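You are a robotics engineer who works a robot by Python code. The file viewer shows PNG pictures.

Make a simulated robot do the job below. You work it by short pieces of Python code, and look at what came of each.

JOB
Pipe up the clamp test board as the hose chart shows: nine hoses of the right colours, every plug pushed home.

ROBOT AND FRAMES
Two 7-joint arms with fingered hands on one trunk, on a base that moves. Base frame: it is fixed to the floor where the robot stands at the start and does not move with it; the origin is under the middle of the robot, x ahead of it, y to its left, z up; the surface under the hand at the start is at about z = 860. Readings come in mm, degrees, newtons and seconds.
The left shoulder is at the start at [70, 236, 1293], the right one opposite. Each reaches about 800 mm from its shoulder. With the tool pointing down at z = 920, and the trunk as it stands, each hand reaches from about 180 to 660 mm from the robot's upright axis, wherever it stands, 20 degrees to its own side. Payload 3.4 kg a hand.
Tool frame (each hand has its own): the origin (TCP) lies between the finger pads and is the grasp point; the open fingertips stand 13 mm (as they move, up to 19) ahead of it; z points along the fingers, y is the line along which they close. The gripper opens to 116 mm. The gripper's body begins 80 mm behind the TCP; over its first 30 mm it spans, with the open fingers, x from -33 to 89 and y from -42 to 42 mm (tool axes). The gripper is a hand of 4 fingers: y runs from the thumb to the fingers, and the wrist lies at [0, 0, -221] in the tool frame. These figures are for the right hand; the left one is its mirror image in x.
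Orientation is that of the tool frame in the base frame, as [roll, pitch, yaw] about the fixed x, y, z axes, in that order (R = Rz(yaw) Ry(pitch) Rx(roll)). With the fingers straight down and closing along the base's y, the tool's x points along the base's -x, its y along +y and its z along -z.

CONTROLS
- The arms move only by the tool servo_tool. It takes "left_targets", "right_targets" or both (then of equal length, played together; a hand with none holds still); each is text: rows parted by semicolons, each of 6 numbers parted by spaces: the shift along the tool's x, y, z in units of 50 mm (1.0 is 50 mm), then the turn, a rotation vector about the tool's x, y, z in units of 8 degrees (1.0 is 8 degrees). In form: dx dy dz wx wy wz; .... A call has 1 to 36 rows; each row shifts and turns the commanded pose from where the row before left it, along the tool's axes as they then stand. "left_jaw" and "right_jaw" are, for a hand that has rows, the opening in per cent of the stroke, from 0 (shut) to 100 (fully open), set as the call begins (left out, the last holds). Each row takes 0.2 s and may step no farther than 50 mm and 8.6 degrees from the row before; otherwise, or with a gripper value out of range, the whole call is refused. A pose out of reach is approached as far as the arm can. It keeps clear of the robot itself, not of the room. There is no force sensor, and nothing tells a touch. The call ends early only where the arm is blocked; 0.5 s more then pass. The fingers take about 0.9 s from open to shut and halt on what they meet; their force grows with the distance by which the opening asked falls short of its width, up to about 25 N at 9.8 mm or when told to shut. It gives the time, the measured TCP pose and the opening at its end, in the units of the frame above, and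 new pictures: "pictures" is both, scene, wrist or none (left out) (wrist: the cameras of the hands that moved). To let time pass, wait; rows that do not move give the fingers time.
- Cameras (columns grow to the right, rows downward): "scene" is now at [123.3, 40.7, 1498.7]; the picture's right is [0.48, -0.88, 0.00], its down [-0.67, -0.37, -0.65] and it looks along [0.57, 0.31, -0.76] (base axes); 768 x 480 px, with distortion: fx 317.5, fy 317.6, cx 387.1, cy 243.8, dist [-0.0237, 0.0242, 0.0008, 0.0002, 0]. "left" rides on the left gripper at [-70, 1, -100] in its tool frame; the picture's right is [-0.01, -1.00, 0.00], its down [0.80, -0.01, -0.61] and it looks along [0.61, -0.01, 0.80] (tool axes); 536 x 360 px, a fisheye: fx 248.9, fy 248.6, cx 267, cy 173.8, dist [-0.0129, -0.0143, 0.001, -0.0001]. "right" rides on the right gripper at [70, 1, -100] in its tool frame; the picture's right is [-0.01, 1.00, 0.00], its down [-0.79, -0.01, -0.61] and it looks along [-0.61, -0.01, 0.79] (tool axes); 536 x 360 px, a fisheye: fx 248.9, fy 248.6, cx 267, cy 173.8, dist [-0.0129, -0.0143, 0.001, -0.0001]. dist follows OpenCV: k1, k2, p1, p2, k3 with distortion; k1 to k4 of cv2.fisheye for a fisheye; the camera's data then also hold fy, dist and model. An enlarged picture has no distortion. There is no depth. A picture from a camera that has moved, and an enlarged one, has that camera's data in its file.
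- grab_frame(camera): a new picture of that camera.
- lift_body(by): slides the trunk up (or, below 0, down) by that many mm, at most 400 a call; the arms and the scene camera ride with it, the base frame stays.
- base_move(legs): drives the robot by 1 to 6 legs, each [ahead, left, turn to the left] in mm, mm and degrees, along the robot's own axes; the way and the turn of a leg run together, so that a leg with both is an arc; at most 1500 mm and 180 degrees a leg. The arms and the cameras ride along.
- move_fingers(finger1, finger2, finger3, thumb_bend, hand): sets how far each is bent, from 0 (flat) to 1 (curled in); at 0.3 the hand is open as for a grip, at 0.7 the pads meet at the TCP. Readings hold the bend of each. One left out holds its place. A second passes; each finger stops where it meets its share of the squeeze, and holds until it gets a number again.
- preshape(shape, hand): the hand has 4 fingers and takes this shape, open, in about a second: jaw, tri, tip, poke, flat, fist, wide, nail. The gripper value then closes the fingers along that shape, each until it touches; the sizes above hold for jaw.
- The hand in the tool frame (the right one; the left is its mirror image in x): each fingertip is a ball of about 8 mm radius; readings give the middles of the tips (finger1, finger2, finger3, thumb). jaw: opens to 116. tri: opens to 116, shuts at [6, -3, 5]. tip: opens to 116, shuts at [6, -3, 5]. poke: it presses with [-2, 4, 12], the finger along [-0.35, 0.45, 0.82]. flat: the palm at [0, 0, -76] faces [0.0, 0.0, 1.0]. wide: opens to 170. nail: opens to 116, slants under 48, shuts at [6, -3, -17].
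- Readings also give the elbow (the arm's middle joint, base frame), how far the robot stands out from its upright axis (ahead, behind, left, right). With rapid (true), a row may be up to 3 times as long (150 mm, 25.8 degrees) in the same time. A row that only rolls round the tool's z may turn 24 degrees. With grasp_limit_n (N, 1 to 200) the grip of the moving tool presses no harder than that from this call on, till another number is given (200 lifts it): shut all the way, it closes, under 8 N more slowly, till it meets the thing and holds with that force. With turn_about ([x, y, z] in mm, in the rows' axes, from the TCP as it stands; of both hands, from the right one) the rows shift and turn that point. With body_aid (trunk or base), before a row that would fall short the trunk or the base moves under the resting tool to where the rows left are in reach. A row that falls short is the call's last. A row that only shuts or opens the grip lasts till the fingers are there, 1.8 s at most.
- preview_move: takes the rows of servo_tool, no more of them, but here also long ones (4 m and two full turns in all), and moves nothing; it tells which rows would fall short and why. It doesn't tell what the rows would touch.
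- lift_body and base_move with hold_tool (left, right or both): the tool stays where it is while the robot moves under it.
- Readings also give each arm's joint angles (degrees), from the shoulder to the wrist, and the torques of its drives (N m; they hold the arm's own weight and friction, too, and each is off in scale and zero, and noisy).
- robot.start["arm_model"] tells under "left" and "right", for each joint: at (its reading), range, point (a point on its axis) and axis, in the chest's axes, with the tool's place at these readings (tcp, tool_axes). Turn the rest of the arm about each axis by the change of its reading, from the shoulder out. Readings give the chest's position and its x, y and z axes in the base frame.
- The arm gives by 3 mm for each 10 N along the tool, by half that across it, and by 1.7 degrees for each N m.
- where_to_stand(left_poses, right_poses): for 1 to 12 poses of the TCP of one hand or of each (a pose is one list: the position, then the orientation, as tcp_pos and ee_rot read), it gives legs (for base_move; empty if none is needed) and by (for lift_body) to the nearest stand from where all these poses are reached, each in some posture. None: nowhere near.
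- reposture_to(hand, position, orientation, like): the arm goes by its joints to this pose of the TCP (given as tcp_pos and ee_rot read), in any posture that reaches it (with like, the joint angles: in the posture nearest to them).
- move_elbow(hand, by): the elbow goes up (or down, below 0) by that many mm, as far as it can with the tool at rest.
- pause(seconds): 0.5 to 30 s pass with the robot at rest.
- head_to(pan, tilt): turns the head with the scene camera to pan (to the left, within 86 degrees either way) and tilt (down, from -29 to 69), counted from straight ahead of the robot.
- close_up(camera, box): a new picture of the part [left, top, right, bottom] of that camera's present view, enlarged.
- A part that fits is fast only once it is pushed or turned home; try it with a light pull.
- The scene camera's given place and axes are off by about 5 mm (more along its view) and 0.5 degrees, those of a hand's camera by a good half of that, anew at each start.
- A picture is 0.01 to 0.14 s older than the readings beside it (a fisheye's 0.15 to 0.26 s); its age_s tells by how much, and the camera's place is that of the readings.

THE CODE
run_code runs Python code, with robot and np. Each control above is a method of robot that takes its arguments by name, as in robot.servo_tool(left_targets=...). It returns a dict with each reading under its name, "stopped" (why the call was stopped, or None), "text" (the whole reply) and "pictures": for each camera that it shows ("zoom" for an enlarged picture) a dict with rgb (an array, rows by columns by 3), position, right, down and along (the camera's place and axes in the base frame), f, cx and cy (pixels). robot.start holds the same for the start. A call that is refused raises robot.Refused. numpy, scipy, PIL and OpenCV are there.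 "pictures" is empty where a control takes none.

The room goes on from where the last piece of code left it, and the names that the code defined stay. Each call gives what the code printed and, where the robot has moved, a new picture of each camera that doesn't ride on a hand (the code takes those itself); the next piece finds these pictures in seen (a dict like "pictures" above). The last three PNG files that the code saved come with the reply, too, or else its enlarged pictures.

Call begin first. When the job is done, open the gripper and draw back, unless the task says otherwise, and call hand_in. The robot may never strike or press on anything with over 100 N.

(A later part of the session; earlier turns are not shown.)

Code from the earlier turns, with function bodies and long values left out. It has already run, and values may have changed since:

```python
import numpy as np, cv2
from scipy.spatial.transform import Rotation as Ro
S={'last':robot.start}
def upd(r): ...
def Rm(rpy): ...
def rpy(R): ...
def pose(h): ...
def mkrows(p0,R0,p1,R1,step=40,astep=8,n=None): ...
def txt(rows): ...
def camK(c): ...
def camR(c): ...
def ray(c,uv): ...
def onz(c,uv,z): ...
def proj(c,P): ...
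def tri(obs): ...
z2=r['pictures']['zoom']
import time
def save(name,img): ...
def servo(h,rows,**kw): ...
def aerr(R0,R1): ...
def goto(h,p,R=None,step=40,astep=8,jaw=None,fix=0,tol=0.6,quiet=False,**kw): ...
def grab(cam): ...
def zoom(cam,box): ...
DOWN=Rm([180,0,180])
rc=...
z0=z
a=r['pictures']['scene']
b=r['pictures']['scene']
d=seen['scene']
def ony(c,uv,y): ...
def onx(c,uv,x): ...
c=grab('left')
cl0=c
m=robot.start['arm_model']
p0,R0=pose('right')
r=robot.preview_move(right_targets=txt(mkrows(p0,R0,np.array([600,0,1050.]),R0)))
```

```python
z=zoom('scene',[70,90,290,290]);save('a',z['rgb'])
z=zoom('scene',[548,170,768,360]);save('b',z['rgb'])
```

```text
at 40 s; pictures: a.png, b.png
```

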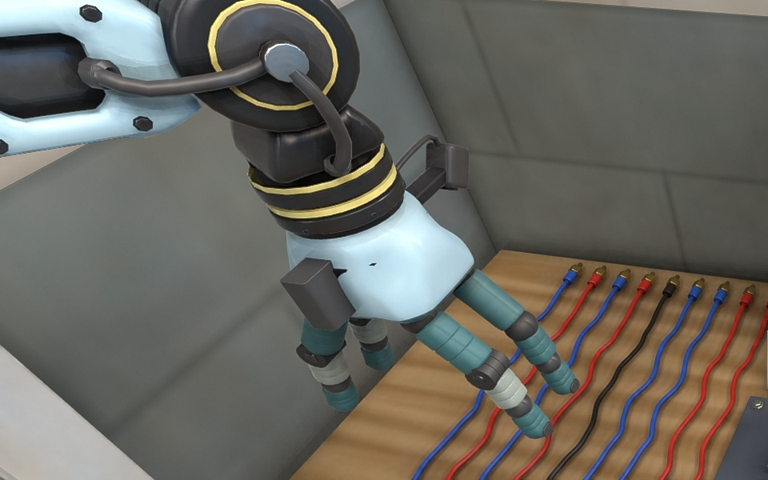

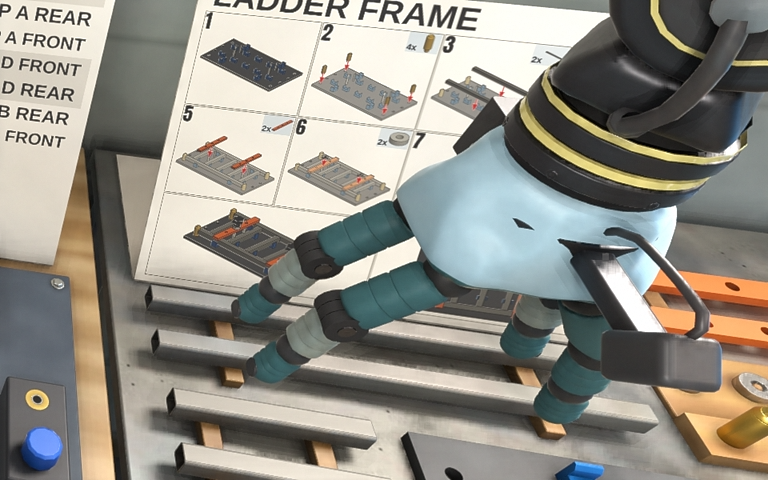

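```python
PORT={}
for k in rc:
    PORT[k]=onz(z0,rc[k],912 if k[0] in 'ABCD' and k!='AIR' else 925)[0]
PORT['AR']=onz(z2,(153,292),912)[0];PORT['AF']=onz(z2,(76,425),912)[0]
for k in PORT: print(k,PORT[k])
goto('right',[600,-30,1050],DOWN)
def zoomat(cam,P,w=89,base=None):
    c=base if base is not None else grab(cam)
    u,v=proj(c,P)[0]
    H,W=c['rgb'].shape[:2]
    h=w if cam!='scene' else w*480/768
    u=np.clip(u,w/2,W-w/2);v=np.clip(v,h/2,H-h/2)
    return zoom(cam,[u-w/2,v-h/2,u+w/2,v+h/2])
def rect(c,P,half=15,res=0.1,ex=(0,-1,0),ey=(-1,0,0)):
    g=np.arange(-half,half+1e-6,res);X,Y=np.meshgrid(g,g)
    Q=np.array(P)+X[...,None]*np.array(ex)+Y[...,None]*np.array(ey)
    uv=proj(c,Q.reshape(-1,3)).reshape(len(g),len(g),2).astype(np.float32)
    return cv2.remap(c['rgb'],uv[...,0],uv[...,1],cv2.INTER_LINEAR)
b0=grab('right')
zs=[zoomat('right',PORT[k],base=b0) for k in ['CR','V3F','V1F']]
print([z['f'] for z in zs])
save('a',np.hstack([z['rgb'] for z in zs]))
save('b',np.hstack([rect(z,PORT[k]) for z,k in zip(zs,['CR','V3F','V1F'])]))
```

```text
V1R [711.6  106.01 925.  ]
V1F [679.32 106.73 925.  ]
V2R [711.17  48.78 925.  ]
V2F [676.8  52.4 925. ]
V3R [708.39  -8.56 925.  ]
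V3F [676.33  -7.99 925.  ]
V4R [707.95 -66.51 925.  ]
V4F [674.84 -65.9  925.  ]
IN [ 689.33 -128.14  925.  ]
BR [586.16  55.81 912.  ]
BF [518.25  57.64 912.  ]
CR [586.23 -25.33 912.  ]
CF [516.46 -23.23 912.  ]
DR [ 584.06 -106.42  912.  ]
DF [ 514.67 -103.75  912.  ]
AIR [ 560.32 -186.27  925.  ]
AR [586.87 138.32 912.  ]
AF [515.06 139.89 912.  ]
right at [ 603.2  -28.  1047.8] err [ 3.2  2.  -2.2] ang 0.32 q [ 100.   -7. -115.   49.  -65.   77.  141.]
[1163.1, 1432.4, 1086.5]
at 43 s; pictures: scene, a.png, b.png
```

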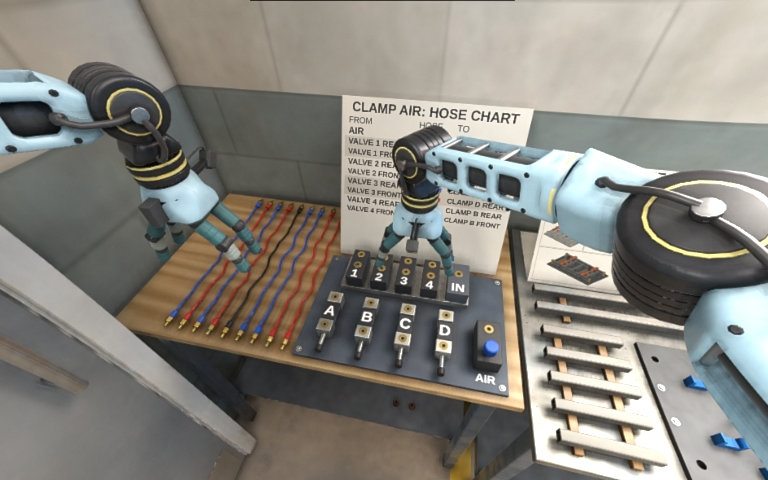

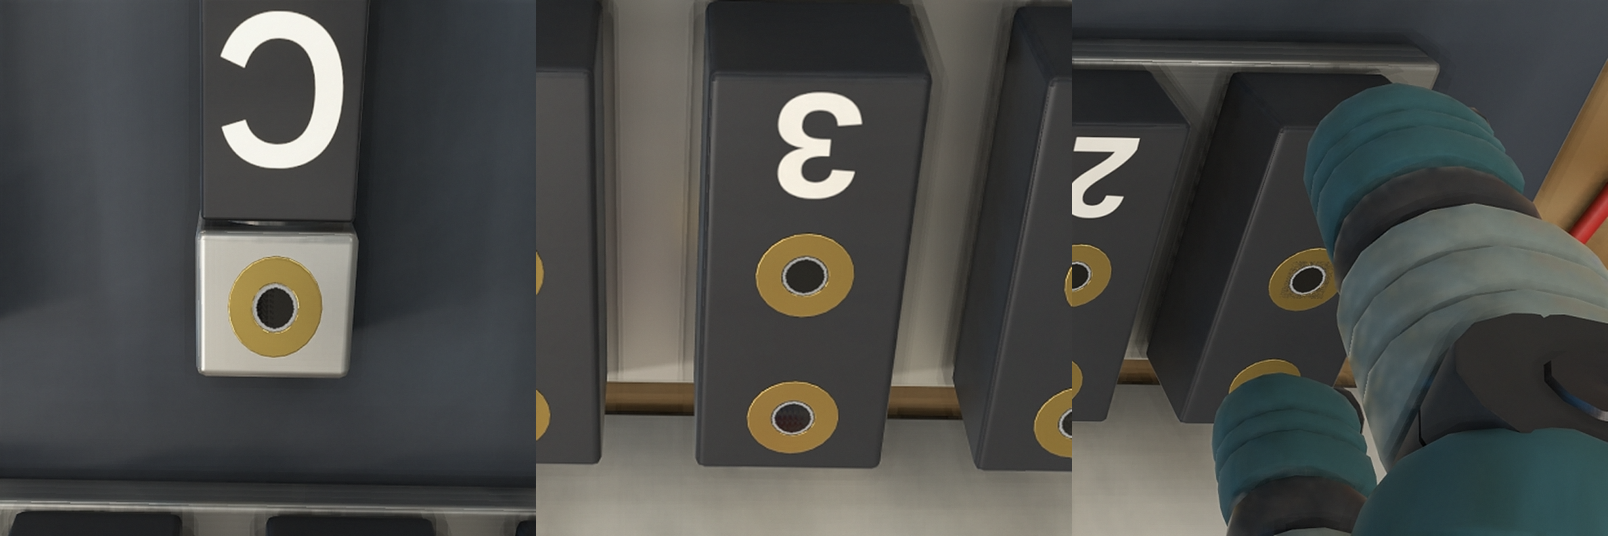

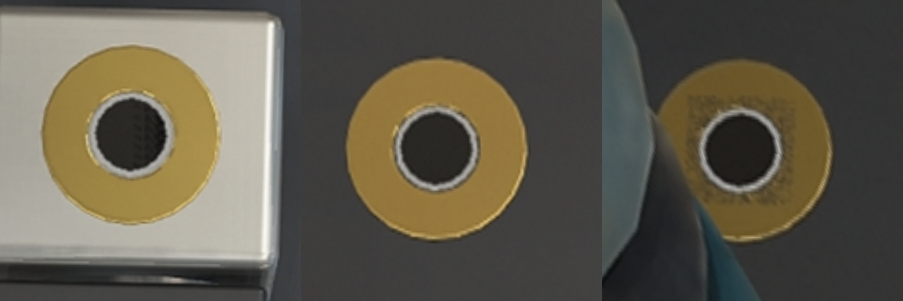

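```python
from scipy.optimize import least_squares
from scipy import ndimage as ndi
def ringfit(c,P,half=18,res=0.1,dbg=None,r0=9.0):
    im=rect(c,P,half,res).astype(np.float32)
    R_,G_,B_=im[...,0],im[...,1],im[...,2]
    Y=((np.minimum(R_,G_*1.25)-B_)/(R_+G_+B_+30))
    Y=cv2.GaussianBlur(Y,(0,0),1.2)
    m=((Y>0.10)&(G_>0.62*R_)).astype(np.float32)
    n=int(10.8/res);g=np.arange(-n,n+1)*res;rr=np.hypot(*np.meshgrid(g,g))
    T=((rr<r0-0.3)&(rr>4.8))*1.0-((rr>r0+0.3)&(rr<10.8))*1.5-(rr<3.5)*2.0
    sc=cv2.matchTemplate(m,T.astype(np.float32),cv2.TM_CCORR)
    _,mx,_,loc=cv2.minMaxLoc(sc);q=mx/(T>0).sum()
    if q<0.45: return None
    ce=np.array(loc,float)+n
    th=np.linspace(0,2*np.pi,90,endpoint=False);rs=np.arange(r0-1.3,r0+1.3,0.05)/res
    for it in range(2):
        X=ce[0]+np.cos(th)[:,None]*rs;Yy=ce[1]+np.sin(th)[:,None]*rs
        pr=ndi.map_coordinates(Y,[Yy,X],order=1,mode='nearest');gr=-np.gradient(pr,axis=1)
        j=gr.argmax(1);ok=(pr[:,:6].mean(1)>0.09)&(pr[:,-6:].mean(1)<0.6*pr[:,:6].mean(1))
        if ok.sum()<40: return None
        pts=np.c_[X[np.arange(90),j],Yy[np.arange(90),j]][ok]
        f=least_squares(lambda x:np.hypot(*(pts-x[:2]).T)-x[2],[*ce,r0/res],loss='soft_l1',f_scale=1.0)
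        ce=f.x[:2]
    d=ce*res-half
    Q=np.array(P)+d[0]*np.array([0,-1,0])+d[1]*np.array([-1,0,0])
    return dict(P=Q,uv=proj(c,Q)[0],r=f.x[2]*res,n=int(ok.sum()),rms=float(np.median(np.abs(f.fun)))*res,q=q)
def slim(c): return {k:v for k,v in c.items() if k!='rgb'}
def survey(cam,keys=None,w=100):
    b0=grab(cam);out={}
    H,W=b0['rgb'].shape[:2]
    for k in (keys or PORT):
        X=(PORT[k]-b0['position'])@camR(b0)
        if X[2]<0.35*np.linalg.norm(X): continue
        u,v=proj(b0,PORT[k])[0]
        if not(25<u<W-25 and 20<v<H-20): continue
        if cam!='scene' and v>290: continue
        z=zoomat(cam,PORT[k],w=w,base=b0)
        f=ringfit(z,PORT[k])
        if f and f['n']>=65 and f['rms']<0.12: out[k]=(slim(z),f)
    return out
t=time.time();VIEWS=[]
o=survey('right');VIEWS.append(('right',o))
for k in o: print(k,o[k][1])
print(time.time()-t)
```

```text
V1F {'P': array([679.21, 107.83, 925.  ]), 'uv': array([229.25, 280.09]), 'r': np.float64(9.33275868896365), 'n': 69, 'rms': 0.07303915327581194, 'q': np.float64(0.8802876480541455)}
V2R {'P': array([711.21,  49.85, 925.  ]), 'uv': array([250.53, 265.3 ]), 'r': np.float64(9.334102602305743), 'n': 90, 'rms': 0.04241320315530004, 'q': np.float64(0.9949238578680203)}
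V2F {'P': array([677.91,  50.73, 925.  ]), 'uv': array([232.51, 283.2 ]), 'r': np.float64(9.304575587051522), 'n': 90, 'rms': 0.04400689950252641, 'q': np.float64(0.9984590282813633)}
V3R {'P': array([709.74,  -7.35, 925.  ]), 'uv': array([266.84, 271.47]), 'r': np.float64(9.312397152524692), 'n': 90, 'rms': 0.03729039185522822, 'q': np.float64(0.9970087019579406)}
V3F {'P': array([676.47,  -6.5 , 925.  ]), 'uv': array([266.59, 276.11]), 'r': np.float64(9.285427777500638), 'n': 90, 'rms': 0.030531710934482703, 'q': np.float64(0.9991841914430747)}
V4R {'P': array([708.28, -64.56, 925.  ]), 'uv': array([286.63, 268.2 ]), 'r': np.float64(9.287334887146654), 'n': 90, 'rms': 0.036598162979780115, 'q': np.float64(0.9996374184191443)}
V4F {'P': array([675.11, -63.69, 925.  ]), 'uv': array([291.18, 277.73]), 'r': np.float64(9.281178347122317), 'n': 90, 'rms': 0.02564768283994852, 'q': np.float64(0.9972806381435823)}
IN {'P': array([ 690.51, -126.15,  925.  ]), 'uv': array([305.62, 277.96]), 'r': np.float64(9.172724108395554), 'n': 90, 'rms': 0.028877204831776027, 'q': np.float64(1.0)}
BR {'P': array([589.82,  57.09, 912.  ]), 'uv': array([219.66, 337.01]), 'r': np.float64(8.878850147478465), 'n': 90, 'rms': 0.034375281442453345, 'q': np.float64(1.0)}
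CR {'P': array([587.82, -23.33, 912.  ]), 'uv': array([273.28, 310.95]), 'r': np.float64(8.868017712840205), 'n': 90, 'rms': 0.035764485023951666, 'q': np.float64(1.0)}
AIR {'P': array([ 563.76, -183.58,  925.  ]), 'uv': array([372.19, 356.28]), 'r': np.float64(9.140379659213284), 'n': 90, 'rms': 0.06301511872740946, 'q': np.float64(0.8698332124728064)}
AR {'P': array([591.8 , 137.33, 912.  ]), 'uv': array([176.36, 345.89]), 'r': np.float64(8.85626479254966), 'n': 90, 'rms': 0.05929318840361475, 'q': np.float64(1.0)}
21.00728940963745
at 43 s; pictures: 070_zoom.png, 071_zoom.png, 072_zoom.png
```

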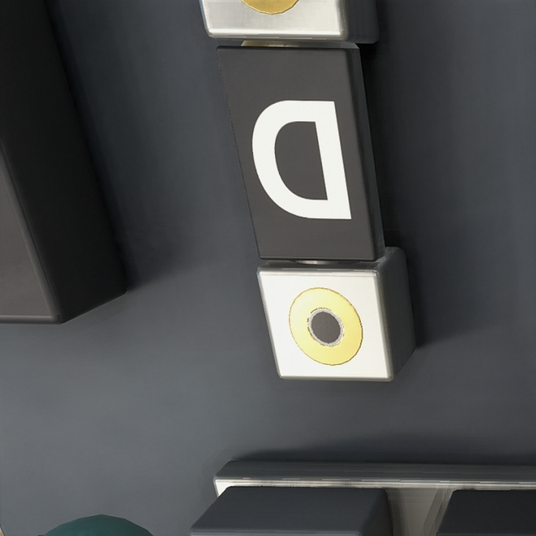

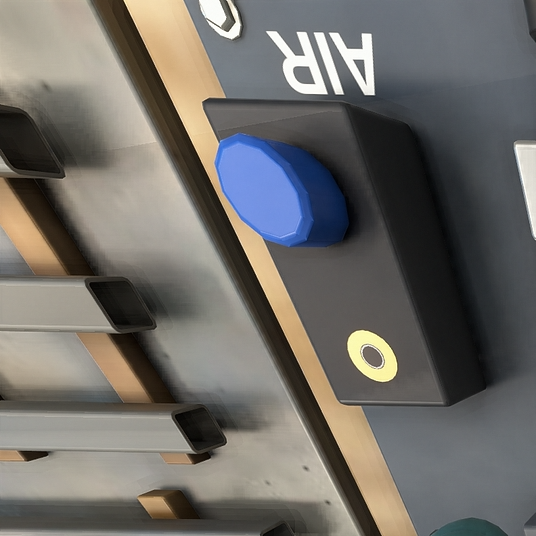

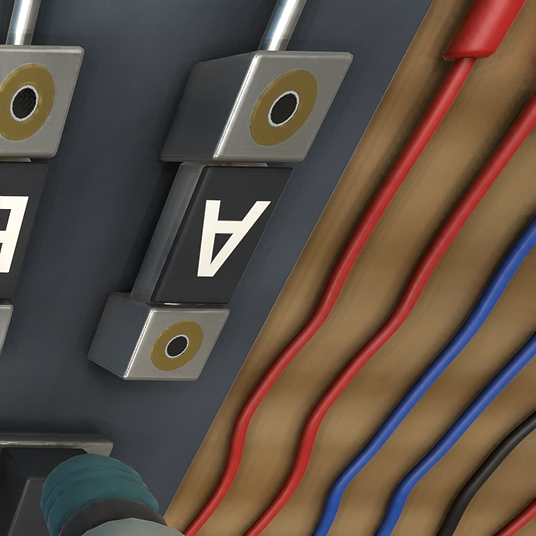

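```python
def Rt(al,psi):
    return Ro.from_euler('z',psi,degrees=True).as_matrix()@Ro.from_euler('y',-al,degrees=True).as_matrix()@DOWN
print(Rt(40,0))
def tiny(): save('t',np.zeros((8,8,3)))
for (p,al,psi) in [([560,-130,1030],0,-20),([560,-60,1040],25,0),([640,-40,1010],35,0),([600,60,1030],30,35),([540,60,1040],10,50),([520,-150,1020],30,10)]:
    r=goto('right',p,Rt(al,psi))
    upd(robot.pause(seconds=0.6))
    o=survey('right');VIEWS.append(('right',o));print(list(o),r['right_elbow'])
tiny()
```

```text
[[-0.77  0.    0.64]
 [ 0.    1.    0.  ]
 [-0.64  0.   -0.77]]
right at [ 559.  -128.3 1033. ] err [-1.   1.7  3. ] ang 0.14 q [ 110.   16. -123.   85.  -67.   66.  168.]
['V4R', 'V4F', 'IN', 'BR', 'CR', 'DR', 'DF'] [384.2, -358.2, 1367.7]
right at [ 558.8  -62.7 1037.8] err [-1.2 -2.7 -2.2] ang 0.37 q [  65.   15.  -73.   99. -138.   96.  163.]
['V2F', 'V3R', 'V3F', 'V4R', 'V4F', 'IN', 'BR', 'CR', 'DR', 'AF'] [373.5, -351.1, 1185.3]
right at [ 641.3  -39.4 1011.3] err [1.3 0.6 1.3] ang 0.54 q [  65.    8.  -77.   80. -149.   82.  160.]
['V1R', 'V2R', 'V2F', 'V3R', 'V3F', 'V4R', 'V4F', 'IN', 'AR'] [377.3, -316.8, 1181.2]
right at [ 596.9   57.6 1028.1] err [-3.1 -2.4 -1.9] ang 0.20 q [  68.    2.  -77.   77. -132.   72.  128.]
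['V1R', 'V1F', 'V2R', 'V2F', 'V3R', 'V3F', 'AR', 'AF'] [382.9, -286.2, 1197.8]
right at [ 541.6   60.3 1041.9] err [1.6 0.3 1.9] ang 0.29 q [  74.   -7.  -75.   67. -115.   89.  110.]
['V1R', 'V1F', 'V2R', 'V2F', 'V3R', 'V3F', 'BR', 'BF', 'CR', 'AR', 'AF'] [386.5, -243.5, 1223.6]
right at [ 519.8 -149.8 1020. ] err [-0.2  0.2  0. ] ang 0.28 q [  59.   40.  -75.  124. -141.   86.  158.]
['DF'] [323.9, -459.5, 1182.1]
at 57 s; pictures: scene, t.png
```

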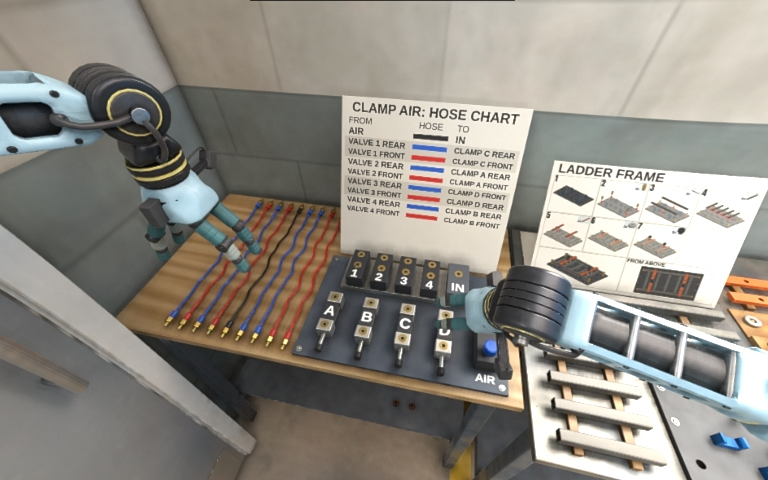

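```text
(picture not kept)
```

```python
for (p,al,psi) in [([490,-140,1020],10,10),([490,-40,1020],0,15),([480,60,1020],10,10),([450,-60,1010],25,0),([520,-200,1030],15,25)]:
    r=goto('right',p,Rt(al,psi))
    upd(robot.pause(seconds=0.6))
    o=survey('right');VIEWS.append(('right',o));print(list(o),r['right_elbow'])
tiny()
def bundle(VIEWS,sp=0.5,sa=0.12):
    keys=list(PORT);cams=sorted({v[0] for v in VIEWS});nv=len(VIEWS)
    data=[]
    for i,(cam,o) in enumerate(VIEWS):
        for k,(c,f) in o.items():
            v=ray(c,f['uv'])[0]@camR(c)
            data.append((i,cams.index(cam),keys.index(k),v,camR(c),np.array(c['position']),f['r'],np.linalg.norm(f['P']-c['position'])))
    def un(x): 
        n=3*len(keys);return x[:n].reshape(-1,3),x[n:n+6*len(cams)].reshape(-1,6),x[n+6*len(cams):-1].reshape(-1,6),x[-1]
    def res(x):
        P,C,V,r0=un(x);out=[]
        RC=Ro.from_rotvec(np.radians(C[:,3:])).as_matrix();RV=Ro.from_rotvec(np.radians(V[:,3:])).as_matrix()
        for i,ci,ki,v,R,p,r,dist in data:
            X=((P[ki]-p)@R-C[ci,:3]-V[i,:3])@RC[ci]@RV[i]
            e=np.cross(X,v);out+=list(e/0.12)+[(r*np.linalg.norm(X)/dist-r0)/0.05]
        return np.r_[out,(C/[3,3,3,.4,.4,.4]).ravel(),(V/[sp,sp,sp,sa,sa,sa]).ravel()]
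    x0=np.r_[np.array([PORT[k] for k in keys]).ravel(),np.zeros(6*len(cams)+6*nv),9]
    f=least_squares(res,x0,loss='soft_l1')
    P,C,V,r0=un(f.x)
    print('rms',np.sqrt(np.mean(f.fun[:4*len(data)]**2)),'r0',r0);print(dict(zip(cams,C)));print(V)
    return dict(zip(keys,P)),dict(zip(cams,C))
P1,CAL=bundle(VIEWS)
for k in P1: print(k,P1[k],sum(k in v[1] for v in VIEWS))
```

```text
right at [ 489.8 -139.3 1020.2] err [-0.2  0.7  0.2] ang 0.36 q [  62.   32.  -71.  114. -120.   98.  154.]
['V4F', 'IN', 'BF', 'CR', 'CF', 'DR', 'DF'] [345.9, -424.3, 1185.5]
right at [ 488.   -42.1 1018.3] err [-2.  -2.1 -1.7] ang 0.46 q [  66.   10.  -73.   90. -114.  102.  149.]
['V2F', 'V3R', 'V3F', 'V4R', 'V4F', 'BR', 'BF', 'CR', 'CF', 'DR', 'DF', 'AIR'] [380.3, -323.4, 1188.8]
right at [ 481.7   61.3 1020.5] err [1.7 1.3 0.5] ang 0.22 q [  68.   -7.  -78.   80. -124.   97.  161.]
['V2F', 'BR', 'BF', 'CR', 'CF', 'AR', 'AF'] [376.1, -244.7, 1198.4]
right at [ 450.7  -58.7 1009.9] err [ 0.7  1.3 -0.1] ang 0.30 q [  50.   16.  -74.  118. -150.  108.  173.]
[] [340.6, -354.6, 1128.8]
right at [ 518.9 -200.4 1031.9] err [-1.1 -0.4  1.9] ang 0.35 q [  54.   44.  -58.  117. -120.   92.  126.]
['IN'] [307.9, -477.3, 1178.4]
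rms 1.9303167512186117 r0 9.473324993750584
{'right': array([-0.45, -0.56,  1.1 ,  0.04, -0.06, -0.09])}
[[-0.25 -0.04  0.23  0.27 -0.04  0.04]
 [ 0.2  -0.08 -0.07  0.13  0.21 -0.05]
 [ 0.4   0.25  0.15 -0.13  0.05 -0.01]
 [ 0.05 -0.01 -0.59 -0.18 -0.04  0.01]
 [-0.01  0.39 -0.01 -0.02 -0.06  0.11]
 [-0.34 -0.16 -0.15  0.24 -0.03  0.2 ]
 [-0.26  0.29 -0.02 -0.04 -0.04 -0.02]
 [ 0.02 -0.31  0.2  -0.04  0.18 -0.1 ]
 [-0.5  -0.13  0.03 -0.02 -0.07 -0.03]
 [ 0.26 -0.15  0.04  0.02 -0.15 -0.07]
 [ 0.   -0.    0.   -0.    0.    0.  ]
 [ 0.35  0.02  0.05 -0.01  0.17 -0.01]]
V1R [717.03 110.02 915.57] 3
V1F [682.91 111.1  915.33] 3
V2R [715.34  51.   915.89] 4
V2F [681.81  52.32 914.94] 7
V3R [713.55  -7.91 916.15] 6
V3F [679.69  -7.02 915.73] 6
V4R [712.87 -67.02 915.52] 5
V4F [679.16 -66.18 914.9 ] 6
IN [ 695.33 -130.87  914.85] 6
BR [591.7   60.26 898.11] 6
BF [519.16  62.24 897.81] 4
CR [589.5  -24.28 898.47] 7
CF [517.08 -22.53 898.2 ] 3
DR [ 587.64 -108.72  898.33] 4
DF [ 515.37 -107.16  897.73] 4
AIR [ 564.99 -197.15  905.7 ] 2
AR [593.96 144.85 897.71] 5
AF [521.44 147.07 897.32] 4
at 66 s; pictures: scene, t.png
```

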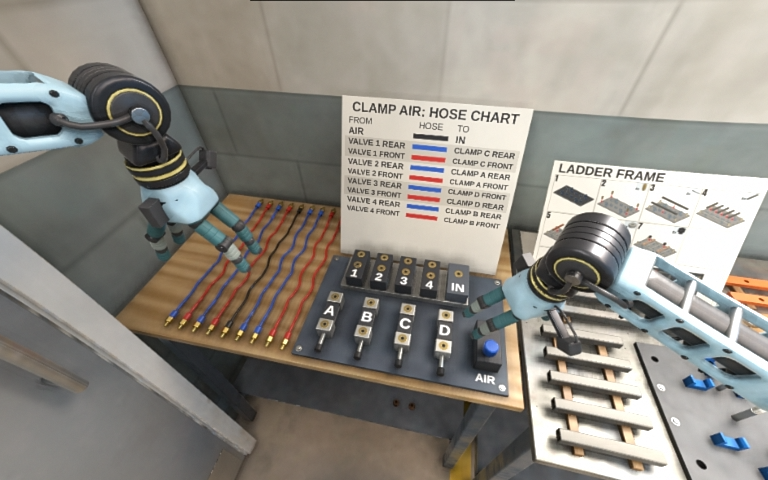

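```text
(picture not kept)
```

```python
PORT.update(P1)
ringfit.__defaults__=(16,0.1,None,9.5)
VIEWS=[]
for (p,al,psi) in [([520,-190,1010],0,25),([560,-150,1000],20,-15),([490,-80,1000],5,10),([630,-80,1000],35,0),([620,50,1000],30,25),([510,70,1000],10,30),([540,0,1040],0,60)]:
    r=goto('right',p,Rt(al,psi),quiet=True)
    upd(robot.pause(seconds=0.6))
    o=survey('right');VIEWS.append(('right',o));print(list(o),r['right_elbow'],r['stopped'])
goto('right',[480,-330,1120],Rt(20,20))
upd(robot.pause(seconds=0.6))
o=survey('scene',w=128);VIEWS.append(('scene',o));print(list(o))
tiny()
P1,CAL=bundle(VIEWS)
for k in P1: print(k,P1[k],P1[k]-PORT[k],sum(k in v[1] for v in VIEWS))
```

```text
['V4F', 'IN', 'CR', 'DR', 'DF', 'AIR'] [338.9, -432.4, 1175.4] None
['V4R', 'V4F', 'IN', 'CR', 'DR'] [344.0, -396.9, 1153.4] None
['V3F', 'V4F', 'IN', 'CR', 'CF', 'DR', 'DF'] [353.6, -357.2, 1150.2] None
['V2F', 'V3R', 'V3F', 'V4R', 'V4F', 'IN'] [361.7, -347.4, 1164.8] None
['V1R', 'V1F', 'V2R', 'V2F', 'V3R', 'V3F', 'V4R', 'V4F', 'AR'] [373.6, -266.8, 1178.5] None
['V1F', 'V2F', 'BR', 'BF', 'CR', 'CF', 'DR', 'AR', 'AF'] [367.2, -236.0, 1180.9] None
['V1R', 'V1F', 'V2F', 'V3F', 'V4R', 'V4F', 'BR', 'BF', 'CR', 'CF', 'DR', 'AR', 'AF'] [386.4, -263.4, 1212.9] None
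right at [ 480.3 -330.8 1120.2] err [ 0.3 -0.8  0.2] ang 0.43 q [ 53.  79. -44. 132. -99.  84. 120.]
['V1R', 'V1F', 'V2R', 'V2F', 'V3R', 'V3F', 'V4R', 'V4F', 'IN', 'BR', 'BF', 'CR', 'CF', 'DR', 'DF', 'AR', 'AF']
rms 2.4543671466269714 r0 9.443891893334417
{'right': array([-1.03,  0.26,  0.84, -0.07,  0.19, -0.26]), 'scene': array([-0.65, -2.27,  7.28, -0.25, -0.28,  0.08])}
[[ 0.12  0.26  0.6  -0.02  0.17 -0.06]
 [ 0.29  0.07  0.01 -0.01  0.05  0.09]
 [ 0.02 -0.68 -1.   -0.02 -0.02  0.01]
 [-0.9   0.51 -0.18 -0.07 -0.14  0.  ]
 [ 0.14  0.02 -0.09  0.02 -0.01 -0.02]
 [ 0.14  0.2   0.25  0.02 -0.06 -0.02]
 [-0.29 -1.01  0.11  0.08  0.04 -0.02]
 [-0.02 -0.05  0.08 -0.02 -0.02  0.01]]
V1R [717.68 110.7  915.81] [0.65 0.68 0.24] 3
V1F [683.18 111.52 915.78] [0.27 0.42 0.45] 4
V2R [715.72  51.31 916.58] [0.39 0.3  0.69] 2
V2F [681.71  52.13 916.13] [-0.1  -0.19  1.18] 5
V3R [714.78  -7.92 916.4 ] [ 1.23 -0.01  0.25] 3
V3F [680.2   -7.18 916.56] [ 0.51 -0.15  0.84] 5
V4R [713.56 -67.09 916.55] [ 0.69 -0.07  1.02] 5
V4F [679.03 -66.4  916.65] [-0.13 -0.22  1.75] 7
IN [ 695.66 -130.95  916.42] [ 0.33 -0.08  1.57] 5
BR [591.4   59.29 899.79] [-0.3  -0.96  1.68] 3
BF [519.16  60.76 899.74] [-0.   -1.48  1.93] 3
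CR [589.46 -24.84 900.2 ] [-0.03 -0.55  1.73] 6
CF [517.29 -23.4  900.08] [ 0.21 -0.88  1.88] 4
DR [ 587.82 -109.02  900.12] [ 0.18 -0.3   1.8 ] 6
DF [ 515.75 -107.62  899.58] [ 0.38 -0.47  1.86] 3
AIR [ 565.44 -198.24  907.86] [ 0.45 -1.1   2.16] 1
AR [592.98 143.3  899.92] [-0.98 -1.55  2.21] 4
AF [520.79 144.88 899.67] [-0.65 -2.19  2.35] 3
at 85 s; pictures: scene, t.png
```

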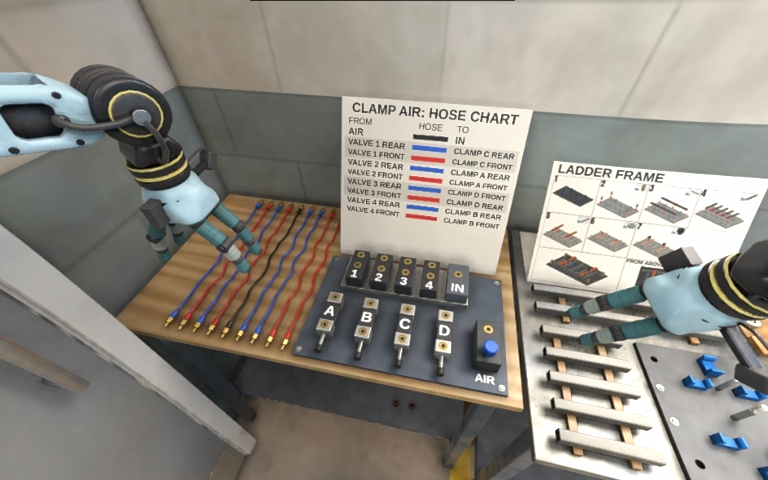

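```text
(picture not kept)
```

```python
def warp(v,I):
    v=v/np.linalg.norm(v,axis=-1,keepdims=True)
    rho=np.hypot(v[...,0],v[...,1]);th=np.arctan2(rho,v[...,2])
    e=np.stack([v[...,0],v[...,1]],-1)/np.maximum(rho,1e-9)[...,None]*th[...,None]
    e=e*(1+I[0]/100+I[1]/100*th**2)[...,None]+np.array([I[2],I[3]])/250
    e=e*np.array([1,1+I[4]/100])
    t2=np.linalg.norm(e,axis=-1)
    return np.concatenate([e/np.maximum(t2,1e-9)[...,None]*np.sin(t2)[...,None],np.cos(t2)[...,None]],-1)
def bundle2(VIEWS,sp=0.4,sa=0.1,rw=0.15,verbose=False):
    keys=list(PORT);cams=sorted({v[0] for v in VIEWS});nv=len(VIEWS)
    D=[]
    for i,(cam,o) in enumerate(VIEWS):
        for k,(c,f) in o.items():
            v=ray(c,f['uv'])[0]@camR(c)
            D.append((i,cams.index(cam),keys.index(k),v,camR(c),np.array(c['position']),f['r'],np.linalg.norm(f['P']-c['position'])))
    vi,ci,ki,v,R,p,rr,dist=[np.array(x) for x in zip(*D)]
    def un(x): 
        n=3*len(keys);return x[:n].reshape(-1,3),x[n:n+11*len(cams)].reshape(-1,11),x[n+11*len(cams):-1].reshape(-1,6),x[-1]
    def core(x):
        P,C,V,r0=un(x)
        RC=Ro.from_rotvec(np.radians(C[:,3:6])).as_matrix();RV=Ro.from_rotvec(np.radians(V[:,3:])).as_matrix()
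        X=np.einsum('ni,nij->nj',P[ki]-p,R)-C[ci,:3]-V[vi,:3]
        X=np.einsum('ni,nij,njk->nk',X,RC[ci],RV[vi])
        w=v.copy()
        for j in range(len(cams)): w[ci==j]=warp(v[ci==j],C[j,6:])
        return np.cross(X,w),rr*np.linalg.norm(X,axis=1)/dist-r0
    def res(x):
        P,C,V,r0=un(x);e,er=core(x)
        return np.r_[e.ravel()/0.1,er/rw,(C/[3,3,3,.4,.4,.4,1,1,2,2,.3]).ravel(),(V/[sp,sp,sp,sa,sa,sa]).ravel()]
    x0=np.r_[np.array([PORT[k] for k in keys]).ravel(),np.zeros(11*len(cams)+6*nv),9.5]
    f=least_squares(res,x0,loss='soft_l1')
    P,C,V,r0=un(f.x);e,er=core(f.x)
    print('rms',np.sqrt(np.mean(e**2)*1.5),'r',er.std(),'r0',r0);print(dict(zip(cams,C)));print(V)
    if verbose:
        for n in range(len(D)): print(vi[n],keys[ki[n]],v[n],e[n],round(er[n],2))
    return dict(zip(keys,P)),dict(zip(cams,C))
P1,CAL=bundle2(VIEWS,verbose=True)
for k in P1: print(k,P1[k])
```

```text
rms 0.03458898605385598 r 0.2547728623154377 r0 9.515654636698272
{'right': array([-0.96, -1.37,  1.44,  0.05,  0.1 , -0.24, -0.12, -0.07,  0.24,  0.86, -0.01]), 'scene': array([ 0.34, -1.11,  1.53, -0.16, -0.13,  0.09, -0.65,  0.27, -1.1 ,  0.15,  0.06])}
[[ 0.14  0.29  0.36  0.    0.05  0.  ]
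 [ 0.17  0.02  0.02 -0.    0.02  0.06]
 [-0.08 -0.62 -0.72 -0.01 -0.02 -0.  ]
 [-1.26  0.26 -0.08 -0.04 -0.08 -0.01]
 [ 0.18 -0.12  0.03  0.    0.02  0.  ]
 [ 0.23  0.4   0.17  0.   -0.01 -0.  ]
 [-0.24 -0.56 -0.01  0.06  0.01 -0.06]
 [ 0.01 -0.02  0.02 -0.01 -0.01  0.01]]
0 V4F [0.14 0.28 0.95] [-0.04  0.01  0.  ] 0.36
0 IN [-0.06  0.26  0.96] [ 0.01 -0.02  0.01] 0.03
0 CR [0.39 0.1  0.92] [-0.   -0.03  0.  ] -0.36
0 DR [0.17 0.01 0.99] [-0.02  0.01  0.  ] -0.24
0 DF [ 0.32 -0.2   0.93] [ 0.08  0.02 -0.02] -0.12
0 AIR [-0.11 -0.17  0.98] [-0.  0. -0.] -0.0
1 V4R [ 0.41 -0.05  0.91] [ 0.01  0.02 -0.  ] 0.18
1 V4F [ 0.42 -0.12  0.9 ] [ 0.07 -0.06 -0.04] 0.22
1 IN [ 0.2  -0.05  0.98] [-0.06  0.02  0.01] -0.01
1 CR [ 0.55 -0.42  0.72] [-0.02  0.03  0.03] -0.31
1 DR [ 0.23 -0.41  0.88] [ 0.01 -0.04 -0.02] -0.14
2 V3F [0.13 0.26 0.96] [ 0.04 -0.05  0.01] 0.21
2 V4F [-0.05  0.25  0.97] [-0.01 -0.01  0.  ] 0.28
2 IN [-0.25  0.25  0.94] [0.03 0.02 0.  ] -0.01
2 CR [0.15 0.03 0.99] [-0.03  0.07  0.  ] -0.18
2 CF [ 0.23 -0.2   0.95] [ 0.03  0.02 -0.  ] -0.21
2 DR [-0.17 -0.01  0.99] [-0.02 -0.02 -0.  ] -0.14
2 DF [-0.13 -0.26  0.96] [-0.08 -0.01 -0.01] -0.11
3 V2F [ 0.55 -0.3   0.78] [-0.02 -0.02  0.01] 0.04
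3 V3R [ 0.3  -0.26  0.92] [-0.02 -0.02  0.  ] 0.02
3 V3F [ 0.34 -0.34  0.87] [ 0.04  0.01 -0.01] 0.02
3 V4R [ 0.07 -0.28  0.96] [ 0.02 -0.02 -0.01] 0.04
3 V4F [ 0.08 -0.37  0.93] [0.01 0.04 0.02] 0.14
3 IN [-0.22 -0.31  0.92] [-0.03  0.03  0.  ] -0.05
4 V1R [ 0.06 -0.15  0.99] [-0.02 -0.03 -0.  ] 0.02
4 V1F [ 0.13 -0.22  0.97] [0.01 0.02 0.  ] -0.01
4 V2R [-0.15 -0.21  0.97] [ 0.01 -0.02 -0.  ] 0.06
4 V2F [-0.1  -0.29  0.95] [ 0.08 -0.02  0.  ] 0.03
4 V3R [-0.38 -0.25  0.89] [-0.02  0.07  0.01] 0.11
4 V3F [-0.36 -0.34  0.87] [-0.04 -0.06 -0.04] 0.17
4 V4R [-0.58 -0.28  0.76] [ 0.02 -0.    0.02] 0.23
4 V4F [-0.58 -0.37  0.72] [-0.02  0.03 -0.  ] 0.24
4 AR [ 0.45 -0.42  0.79] [-0.01  0.02  0.02] -0.1
5 V1F [-0.15  0.15  0.98] [-0.01  0.01 -0.  ] 0.2
5 V2F [-0.32  0.09  0.94] [-0.03  0.01 -0.01] 0.18
5 BR [-0.19 -0.15  0.97] [-0.02 -0.01 -0.  ] -0.2
5 BF [-0.04 -0.37  0.93] [-0.03 -0.01 -0.  ] -0.17
5 CR [-0.48 -0.26  0.84] [ 0.1  -0.02  0.05] -0.14
5 CF [-0.38 -0.51  0.77] [-0.02 -0.03 -0.03] -0.12
5 DR [-0.69 -0.34  0.64] [0.02 0.01 0.02] -0.19
5 AR [ 0.1  -0.03  0.99] [-0.03  0.09  0.  ] -0.26
5 AF [ 0.27 -0.21  0.94] [ 0.04 -0.05 -0.02] -0.09
6 V1R [-0.27  0.2   0.94] [0.02 0.01 0.  ] 0.22
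6 V1F [-0.2   0.17  0.97] [ 0.03 -0.    0.01] 0.18
6 V2F [-0.31  0.05  0.95] [-0.03 -0.01 -0.01] 0.22
6 V3F [-0.43 -0.09  0.9 ] [-0.04  0.05 -0.01] 0.22
6 V4R [-0.6  -0.18  0.78] [-0.   -0.03 -0.01] 0.33
6 V4F [-0.54 -0.24  0.8 ] [ 0.   -0.02 -0.  ] 0.25
6 BR [-0.05 -0.1   0.99] [-0.    0.01  0.  ] -0.22
6 BF [ 0.18 -0.21  0.96] [ 0.06  0.02 -0.01] -0.1
6 CR [-0.22 -0.33  0.92] [ 0.01 -0.04 -0.01] -0.26
6 CF [ 0.03 -0.47  0.88] [-0.04  0.01  0.01] -0.16
6 DR [-0.37 -0.56  0.74] [0.01 0.03 0.03] -0.11
6 AR [0.08 0.1  0.99] [ 0.06 -0.03 -0.  ] -0.17
6 AF [0.29 0.01 0.96] [-0.11  0.01  0.03] -0.12
7 V1R [-0.08  0.03  1.  ] [-0.   -0.03  0.  ] 0.54
7 V1F [-0.09  0.07  0.99] [0.03 0.   0.  ] 0.5
7 V2R [-0.01  0.04  1.  ] [ 0.   -0.02  0.  ] 0.55
7 V2F [-0.02  0.08  1.  ] [-0.02 -0.02  0.  ] 0.54
7 V3R [0.06 0.05 1.  ] [-0.04  0.05 -0.  ] 0.56
7 V3F [0.06 0.09 0.99] [ 0.03 -0.04  0.  ] 0.52
7 V4R [0.14 0.07 0.99] [ 0.03 -0.01 -0.  ] 0.53
7 V4F [0.13 0.1  0.99] [-0.    0.02 -0.  ] 0.5
7 IN [0.22 0.09 0.97] [-0.05  0.03  0.01] 0.24
7 BR [-0.05  0.18  0.98] [-0.02  0.   -0.  ] -0.31
7 BF [-0.07  0.26  0.96] [ 0.02 -0.03  0.01] -0.3
7 CR [0.06 0.2  0.98] [-0.01  0.   -0.  ] -0.3
7 CF [0.05 0.29 0.96] [-0.02  0.02 -0.  ] -0.26
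7 DR [0.18 0.22 0.96] [ 0.05 -0.02 -0.01] -0.23
7 DF [0.17 0.3  0.94] [ 0.01 -0.02  0.  ] -0.16
7 AR [-0.16  0.16  0.97] [ 0.02  0.05 -0.01] -0.33
7 AF [-0.19  0.24  0.95] [-0.03 -0.   -0.01] -0.32
V1R [719.23 111.62 913.45]
V1F [684.38 112.29 913.56]
V2R [717.69  51.97 913.77]
V2F [683.19  52.71 913.57]
V3R [716.67  -7.62 913.63]
V3F [681.86  -6.88 913.73]
V4R [715.44 -67.17 913.75]
V4F [680.52 -66.46 913.95]
IN [ 697.11 -131.37  913.83]
BR [591.9   59.66 897.71]
BF [519.32  61.14 897.58]
CR [590.07 -24.82 897.88]
CF [517.44 -23.37 897.88]
DR [ 588.33 -109.27  897.8 ]
DF [ 515.71 -107.9   897.61]
AIR [ 565.68 -198.84  905.26]
AR [593.55 144.02 897.92]
AF [521.05 145.68 897.46]
at 85 s; pictures: none, as the robot has not moved
```

```python
PORT.update(P1)
FL=np.diag([-1.,-1,1])
goto('left',[480,200,1150],DOWN)
for (p,R) in [([600,120,1020],Rt(0,0)),([620,60,1010],Rt(0,-60)),([520,100,1020],Rt(0,-60)@np.eye(3))]:
    p0,R0=pose('left');print(robot.preview_move(left_targets=txt(mkrows(p0,R0,np.array(p,float),R)))['text'][:200])
for (p,R) in [([600,110,1030],Rt(0,0)),([580,60,1020],Rt(0,60)),([560,60,1020],Rt(0,110)),([540,60,1020],Rt(0,150)),([600,60,1010],Rt(25,-25)@FL)]:
    r=goto('left',p,R)
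    upd(robot.pause(seconds=0.6))
    o=survey('left');VIEWS.append(('left',o));print(list(o),r['left_elbow'],r['stopped'])
    if r['stopped']: break
tiny()
```

```text
left at [ 480.4  201.  1148.3] err [ 0.4  1.  -1.7] ang 0.22 q [-28. 130.  29. 114. -59.  72. -51.]
left hand would fall short: row 5 (row 5: joint 1, 2 at its end (1 is at the shoulder); short by 28.0 mm and 0.0 degrees; another posture of the arm reaches the last pose; with body_aid the robot look
left hand would fall short: row 6, 7, 8 (row 6: joint 1, 2 at its end (1 is at the shoulder); short by 21.0 mm and 5.0 degrees; another posture of the arm reaches the last pose; with body_aid the robo
every row is in reach
left fingertips at the last pose, as now bent (base frame): [[586.0, 117.0, 1016.0], [567.0, 150.0, 1016.0], [453.0, 84.0, 1016.0], [472.0, 51.0, 1017.0]]
left at [ 584.7  123.2 1048. ] err [-15.3  13.2  18. ] ang 0.28 q [-66. 147.  51.  87. -67.  68. -47.]
['DF', 'AR', 'AF'] [350.9, 297.5, 1375.7] None
left at [ 582.3  121.5 1047.1] err [ 2.3 61.5 27.1] ang 56.30 q [-65. 147.  50.  88. -67.  66. -43.]
['AR', 'AF'] [352.6, 296.2, 1378.0] None
left at [ 576.2  113.4 1044.3] err [16.2 53.4 24.3] ang 91.40 q [-65. 147.  51.  90. -68.  66. -26.]
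['V3F', 'AR', 'AF'] [352.2, 297.7, 1375.8] None
left at [ 568.9  106.  1040.1] err [28.9 46.  20.1] ang 108.00 q [-66. 146.  52.  92. -70.  66.  -0.]
['V2R', 'V2F', 'V3R', 'V4R', 'V4F', 'BR', 'BF', 'CF', 'DF', 'AR', 'AF'] [349.1, 298.8, 1373.9] None
left at [ 600.7   58.8 1011.2] err [ 0.7 -1.2  1.2] ang 0.33 q [-64. 147.  44. 104. -96.  36. 138.]
['V1R', 'V1F', 'V2R', 'V2F', 'V3R', 'V3F', 'V4R', 'V4F', 'IN', 'BR', 'DR'] [351.8, 305.2, 1376.7] None
at 97 s; pictures: scene, t.png
```

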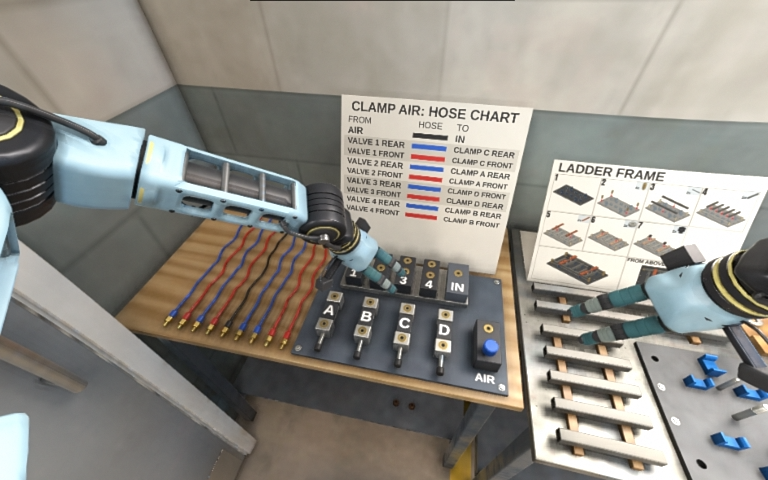

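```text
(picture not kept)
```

```python
AM=robot.start['arm_model']
def chest():
    r=S['last'];return np.array(r['chest position'],float),np.array(r['chest axes'],float).T
def fk(h,q,ch=None):
    m=AM[h];R=np.eye(3);t=np.zeros(3);pts=[];axs=[]
    for i in range(7):
        a=np.array(m['axis'][i]);a=a/np.linalg.norm(a);p=np.array(m['point'][i])
        pts.append(R@p+t);axs.append(R@a)
        Ri=Ro.from_rotvec(a*np.radians(q[i]-m['at'][i])).as_matrix()
        t=R@(p-Ri@p)+t;R=R@Ri
    tp=R@np.array(m['tcp'])+t;tR=R@np.array(m['tool_axes']).T
    cp,cR=ch or chest()
    return cR@tp+cp,cR@tR,np.array(pts)@cR.T+cp,np.array(axs)@cR.T
def ik(h,p,R,q0,wq=0.02,ch=None,elz=None):
    rg=np.array(AM[h]['range']);q0=np.array(q0,float)
    def f(q):
        tp,tR,pts,_=fk(h,q,ch)
        o=np.r_[tp-p,np.degrees(Ro.from_matrix(R.T@tR).as_rotvec())*3,wq*(q-q0)]
        return o if elz is None else np.r_[o,0.05*(pts[3,2]-elz)]
    s=least_squares(f,np.clip(q0,rg[:,0]+1.1,rg[:,1]-1.1),bounds=(rg[:,0]+1,rg[:,1]-1))
    return s.x,np.linalg.norm(s.fun[:6])
for h in ['left','right']:
    tp,tR,pts,_=fk(h,S['last'][h+'_joint angles']);print(tp-pose(h)[0],aerr(tR,pose(h)[1]),pts[3],S['last'][h+'_elbow'])
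goto('left',[500,200,1180],Rt(25,-25)@FL)
q=np.array(S['last']['left_joint angles']);
for q0 in [[100,40,-110,110,-80,70,138],[65,30,-75,110,-120,90,150]]:
    qq,e=ik('left',*pose('left'),q0);print(qq,e,fk('left',qq)[2][3])
    for s in np.linspace(0,1,9):
        tp,tR,pts,_=fk('left',q+(qq-q)*s);print('  ',tp,pts[3],pts[5])
```

```text
[-2.71 -0.61  1.69] 0.17210621006907026 [ 350.67  298.16 1376.97] [351.8, 305.2, 1376.7]
[-1.2  -1.62  0.9 ] 0.21590671267962064 [ 196.47 -572.32 1263.69] [197.2, -570.8, 1262.7]
left at [ 499.2  199.5 1179.8] err [-0.8 -0.5 -0.2] ang 0.10 q [-25. 102.  39. 128. -82.  70. 111.]
[114.39  81.84 -98.26 126.62 -86.35  77.16 110.77] 0.009500177124432631 [ 186.83  432.29 1318.61]
   [ 495.07  197.68 1181.46] [ 175.09  429.58 1352.18] [ 409.91  237.45 1381.92]
   [ 493.07  222.78 1182.92] [ 157.5   433.72 1345.53] [ 404.19  258.48 1382.53]
   [ 490.85  237.06 1181.83] [ 146.23  436.85 1333.83] [ 399.83  274.15 1380.22]
   [ 489.96  240.51 1179.21] [ 142.4   438.76 1320.32] [ 398.19  282.61 1376.25]
   [ 490.82  234.97 1176.56] [ 145.76  439.4  1308.34] [ 399.63  283.26 1372.44]
   [ 492.9   223.76 1175.07] [ 154.72  438.83 1300.82] [ 403.41  276.87 1370.49]
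   [ 495.31  211.16 1175.18] [ 166.67  437.26 1299.74] [ 408.08  265.4  1371.31]
   [ 497.46  201.71 1176.78] [ 178.44  434.97 1305.86] [ 412.12  251.74 1374.85]
   [ 499.2  199.5 1179.8] [ 186.83  432.29 1318.61] [ 414.51  239.23 1380.47]
[ 74.53  80.4  -56.36 126.62 -89.87  82.83 110.96] 0.017553588441391228 [ 195.12  431.31 1291.57]
   [ 495.07  197.68 1181.46] [ 175.09  429.58 1352.18] [ 409.91  237.45 1381.92]
   [ 493.43  219.99 1182.94] [ 161.05  433.52 1344.15] [ 405.16  255.07 1382.93]
   [ 491.42  234.48 1182.48] [ 151.77  436.49 1332.83] [ 401.43  268.56 1381.88]
   [ 490.16  241.07 1180.66] [ 147.89  438.37 1319.97] [ 399.55  276.92 1379.47]
   [ 490.2   240.45 1178.41] [ 149.54  439.12 1307.41] [ 399.9   279.58 1376.74]
   [ 491.55  233.94 1176.69] [ 156.26  438.72 1296.93] [ 402.33  276.48 1374.8 ]
   [ 493.83  223.42 1176.18] [ 167.07  437.22 1290.08] [ 406.21  268.06 1374.54]
   [ 496.52  211.14 1177.21] [ 180.59  434.71 1288.05] [ 410.59  255.2  1376.44]
   [ 499.21  199.49 1179.8 ] [ 195.12  431.31 1291.57] [ 414.51  239.21 1380.47]
at 99 s; pictures: scene
```

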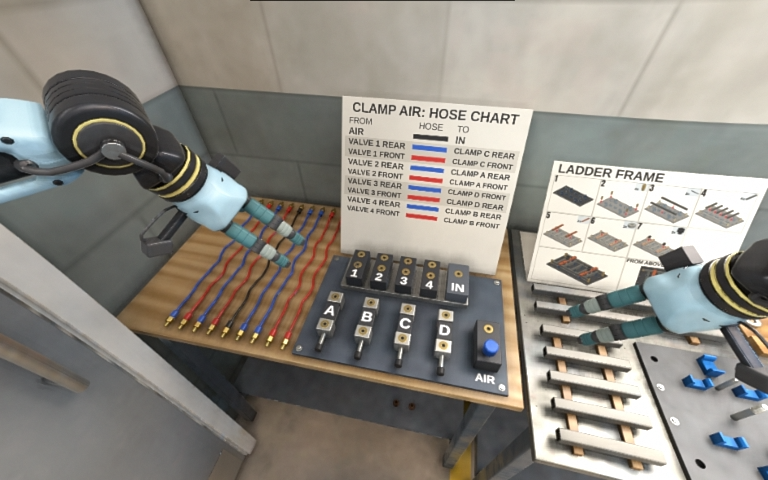

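```python
p0,R0=pose('left')
r=upd(robot.reposture_to(hand='left',position=list(map(float,p0)),orientation=list(map(float,rpy(R0))),like=[90,80,-73,126,-88,80,111]))
print(r['left_joint angles'],r['left_elbow'],r['stopped'])
def prev(h,p,R):
    p0,R0=pose(h);t=robot.preview_move(**{h+'_targets':txt(mkrows(p0,R0,np.array(p,float),R))})['text']
    ok=t.startswith('every row')
    if not ok: print('PREVIEW',t[:420])
    return ok
for (p,R) in [([520,130,1020],Rt(5,-10)@FL),([530,30,1020],Rt(10,-50)@FL),([620,110,1000],Rt(35,-10)@FL),([560,60,1010],Rt(25,-65)@FL)]:
    if not prev('left',p,R): continue
    r=goto('left',p,R)
    upd(robot.pause(seconds=0.6))
    o=survey('left');VIEWS.append(('left',o));print(list(o),r['left_elbow'],r['stopped'])
    if r['stopped']: break
tiny()
P1,CAL=bundle2(VIEWS,rw=100,sp=0.5)
for k in P1: print(k,P1[k])
```

```text
[74.3, 81.4, -57.0, 127.7, -90.1, 81.6, 111.1] [194.3, 434.5, 1298.5] None
left at [ 516.5  132.6 1016.1] err [-3.5  2.6 -3.9] ang 0.50 q [  67.   53.  -72.  110. -107.   90.  135.]
['V1R', 'V1F', 'V2R', 'V2F', 'V3R', 'V3F', 'BR', 'BF', 'AR', 'AF'] [301.6, 367.1, 1225.6] None
left at [ 528.6   26.1 1022.6] err [-1.4 -3.9  2.6] ang 0.29 q [  69.   39.  -75.  106. -108.   86.  104.]
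['V3R', 'V3F', 'V4R', 'V4F', 'IN', 'BR', 'BF', 'CR', 'DF', 'AR'] [342.2, 316.5, 1218.4] None
left at [ 621.5  110.7 1001.1] err [1.5 0.7 1.1] ang 0.35 q [  58.   51.  -72.  108. -137.   64.  140.]
['V1R', 'V1F', 'V2R', 'V2F', 'V3F', 'DR'] [294.7, 364.1, 1200.5] None
left at [ 559.8   60.6 1008. ] err [-0.2  0.6 -2. ] ang 0.63 q [  65.   52.  -75.  104. -100.   65.   74.]
['V2F', 'V3R', 'V3F', 'V4F', 'BR', 'BF', 'DR', 'DF'] [301.0, 366.0, 1218.8] None
rms 0.033551484808696436 r 0.24940600753083336 r0 9.607897279110835
{'left': array([-1.63,  1.21, -0.64,  0.03, -0.1 ,  0.07, -0.08, -0.04,  0.43,  0.12, -0.02]), 'right': array([-1.37, -2.02,  2.8 ,  0.01,  0.13, -0.17,  0.07, -0.11, -0.12,  0.68,  0.03]), 'scene': array([ 0.67, -0.72,  0.48, -0.1 , -0.22,  0.18, -0.61, -0.04, -0.66,  0.28,  0.03])}
[[ 0.04  0.31  0.42  0.01  0.02  0.02]
 [ 0.23 -0.01  0.12  0.   -0.    0.08]
 [-0.1  -0.45 -0.64 -0.    0.02 -0.01]
 [-1.33  0.12 -0.11 -0.02 -0.08  0.  ]
 [ 0.27 -0.21  0.09 -0.02  0.01 -0.01]
 [ 0.51  0.72  0.22 -0.    0.02 -0.01]
 [-0.4  -0.37 -0.19  0.03  0.02 -0.07]
 [ 0.02 -0.02  0.01 -0.01 -0.01  0.01]
 [ 0.21  0.08  1.1  -0.02  0.01  0.07]
 [ 0.07 -0.08 -0.12  0.02  0.01  0.  ]
 [-0.5  -0.42 -0.08  0.05 -0.05 -0.1 ]
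 [ 0.22  0.14  0.03 -0.01  0.07  0.02]
 [ 0.41 -0.   -1.12  0.01  0.   -0.03]
 [ 0.15 -0.12 -0.27  0.    0.04  0.01]
 [ 0.43  0.31  0.38 -0.06 -0.    0.02]
 [-1.2  -0.05  0.89  0.02 -0.05 -0.  ]
 [-1.95  0.12 -0.52 -0.01 -0.04 -0.  ]]
V1R [720.97 111.86 911.85]
V1F [686.   112.61 911.9 ]
V2R [719.45  51.97 912.01]
V2F [684.61  52.73 911.98]
V3R [718.13  -7.91 912.01]
V3F [683.19  -7.12 912.09]
V4R [716.8  -67.71 912.1 ]
V4F [681.9  -66.94 912.15]
IN [ 698.28 -132.14  912.09]
BR [592.92  59.81 896.07]
BF [520.08  61.36 895.99]
CR [591.02 -25.02 896.12]
CF [518.16 -23.47 896.09]
DR [ 589.12 -109.78  896.1 ]
DF [ 516.29 -108.33  895.97]
AIR [ 567.2  -199.34  901.72]
AR [594.82 144.63 896.11]
AF [521.93 146.25 895.89]
at 113 s; pictures: scene, t.png
```

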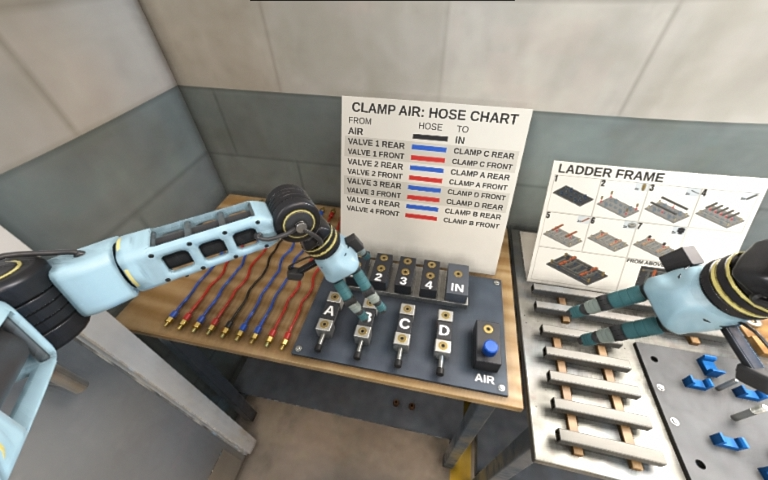

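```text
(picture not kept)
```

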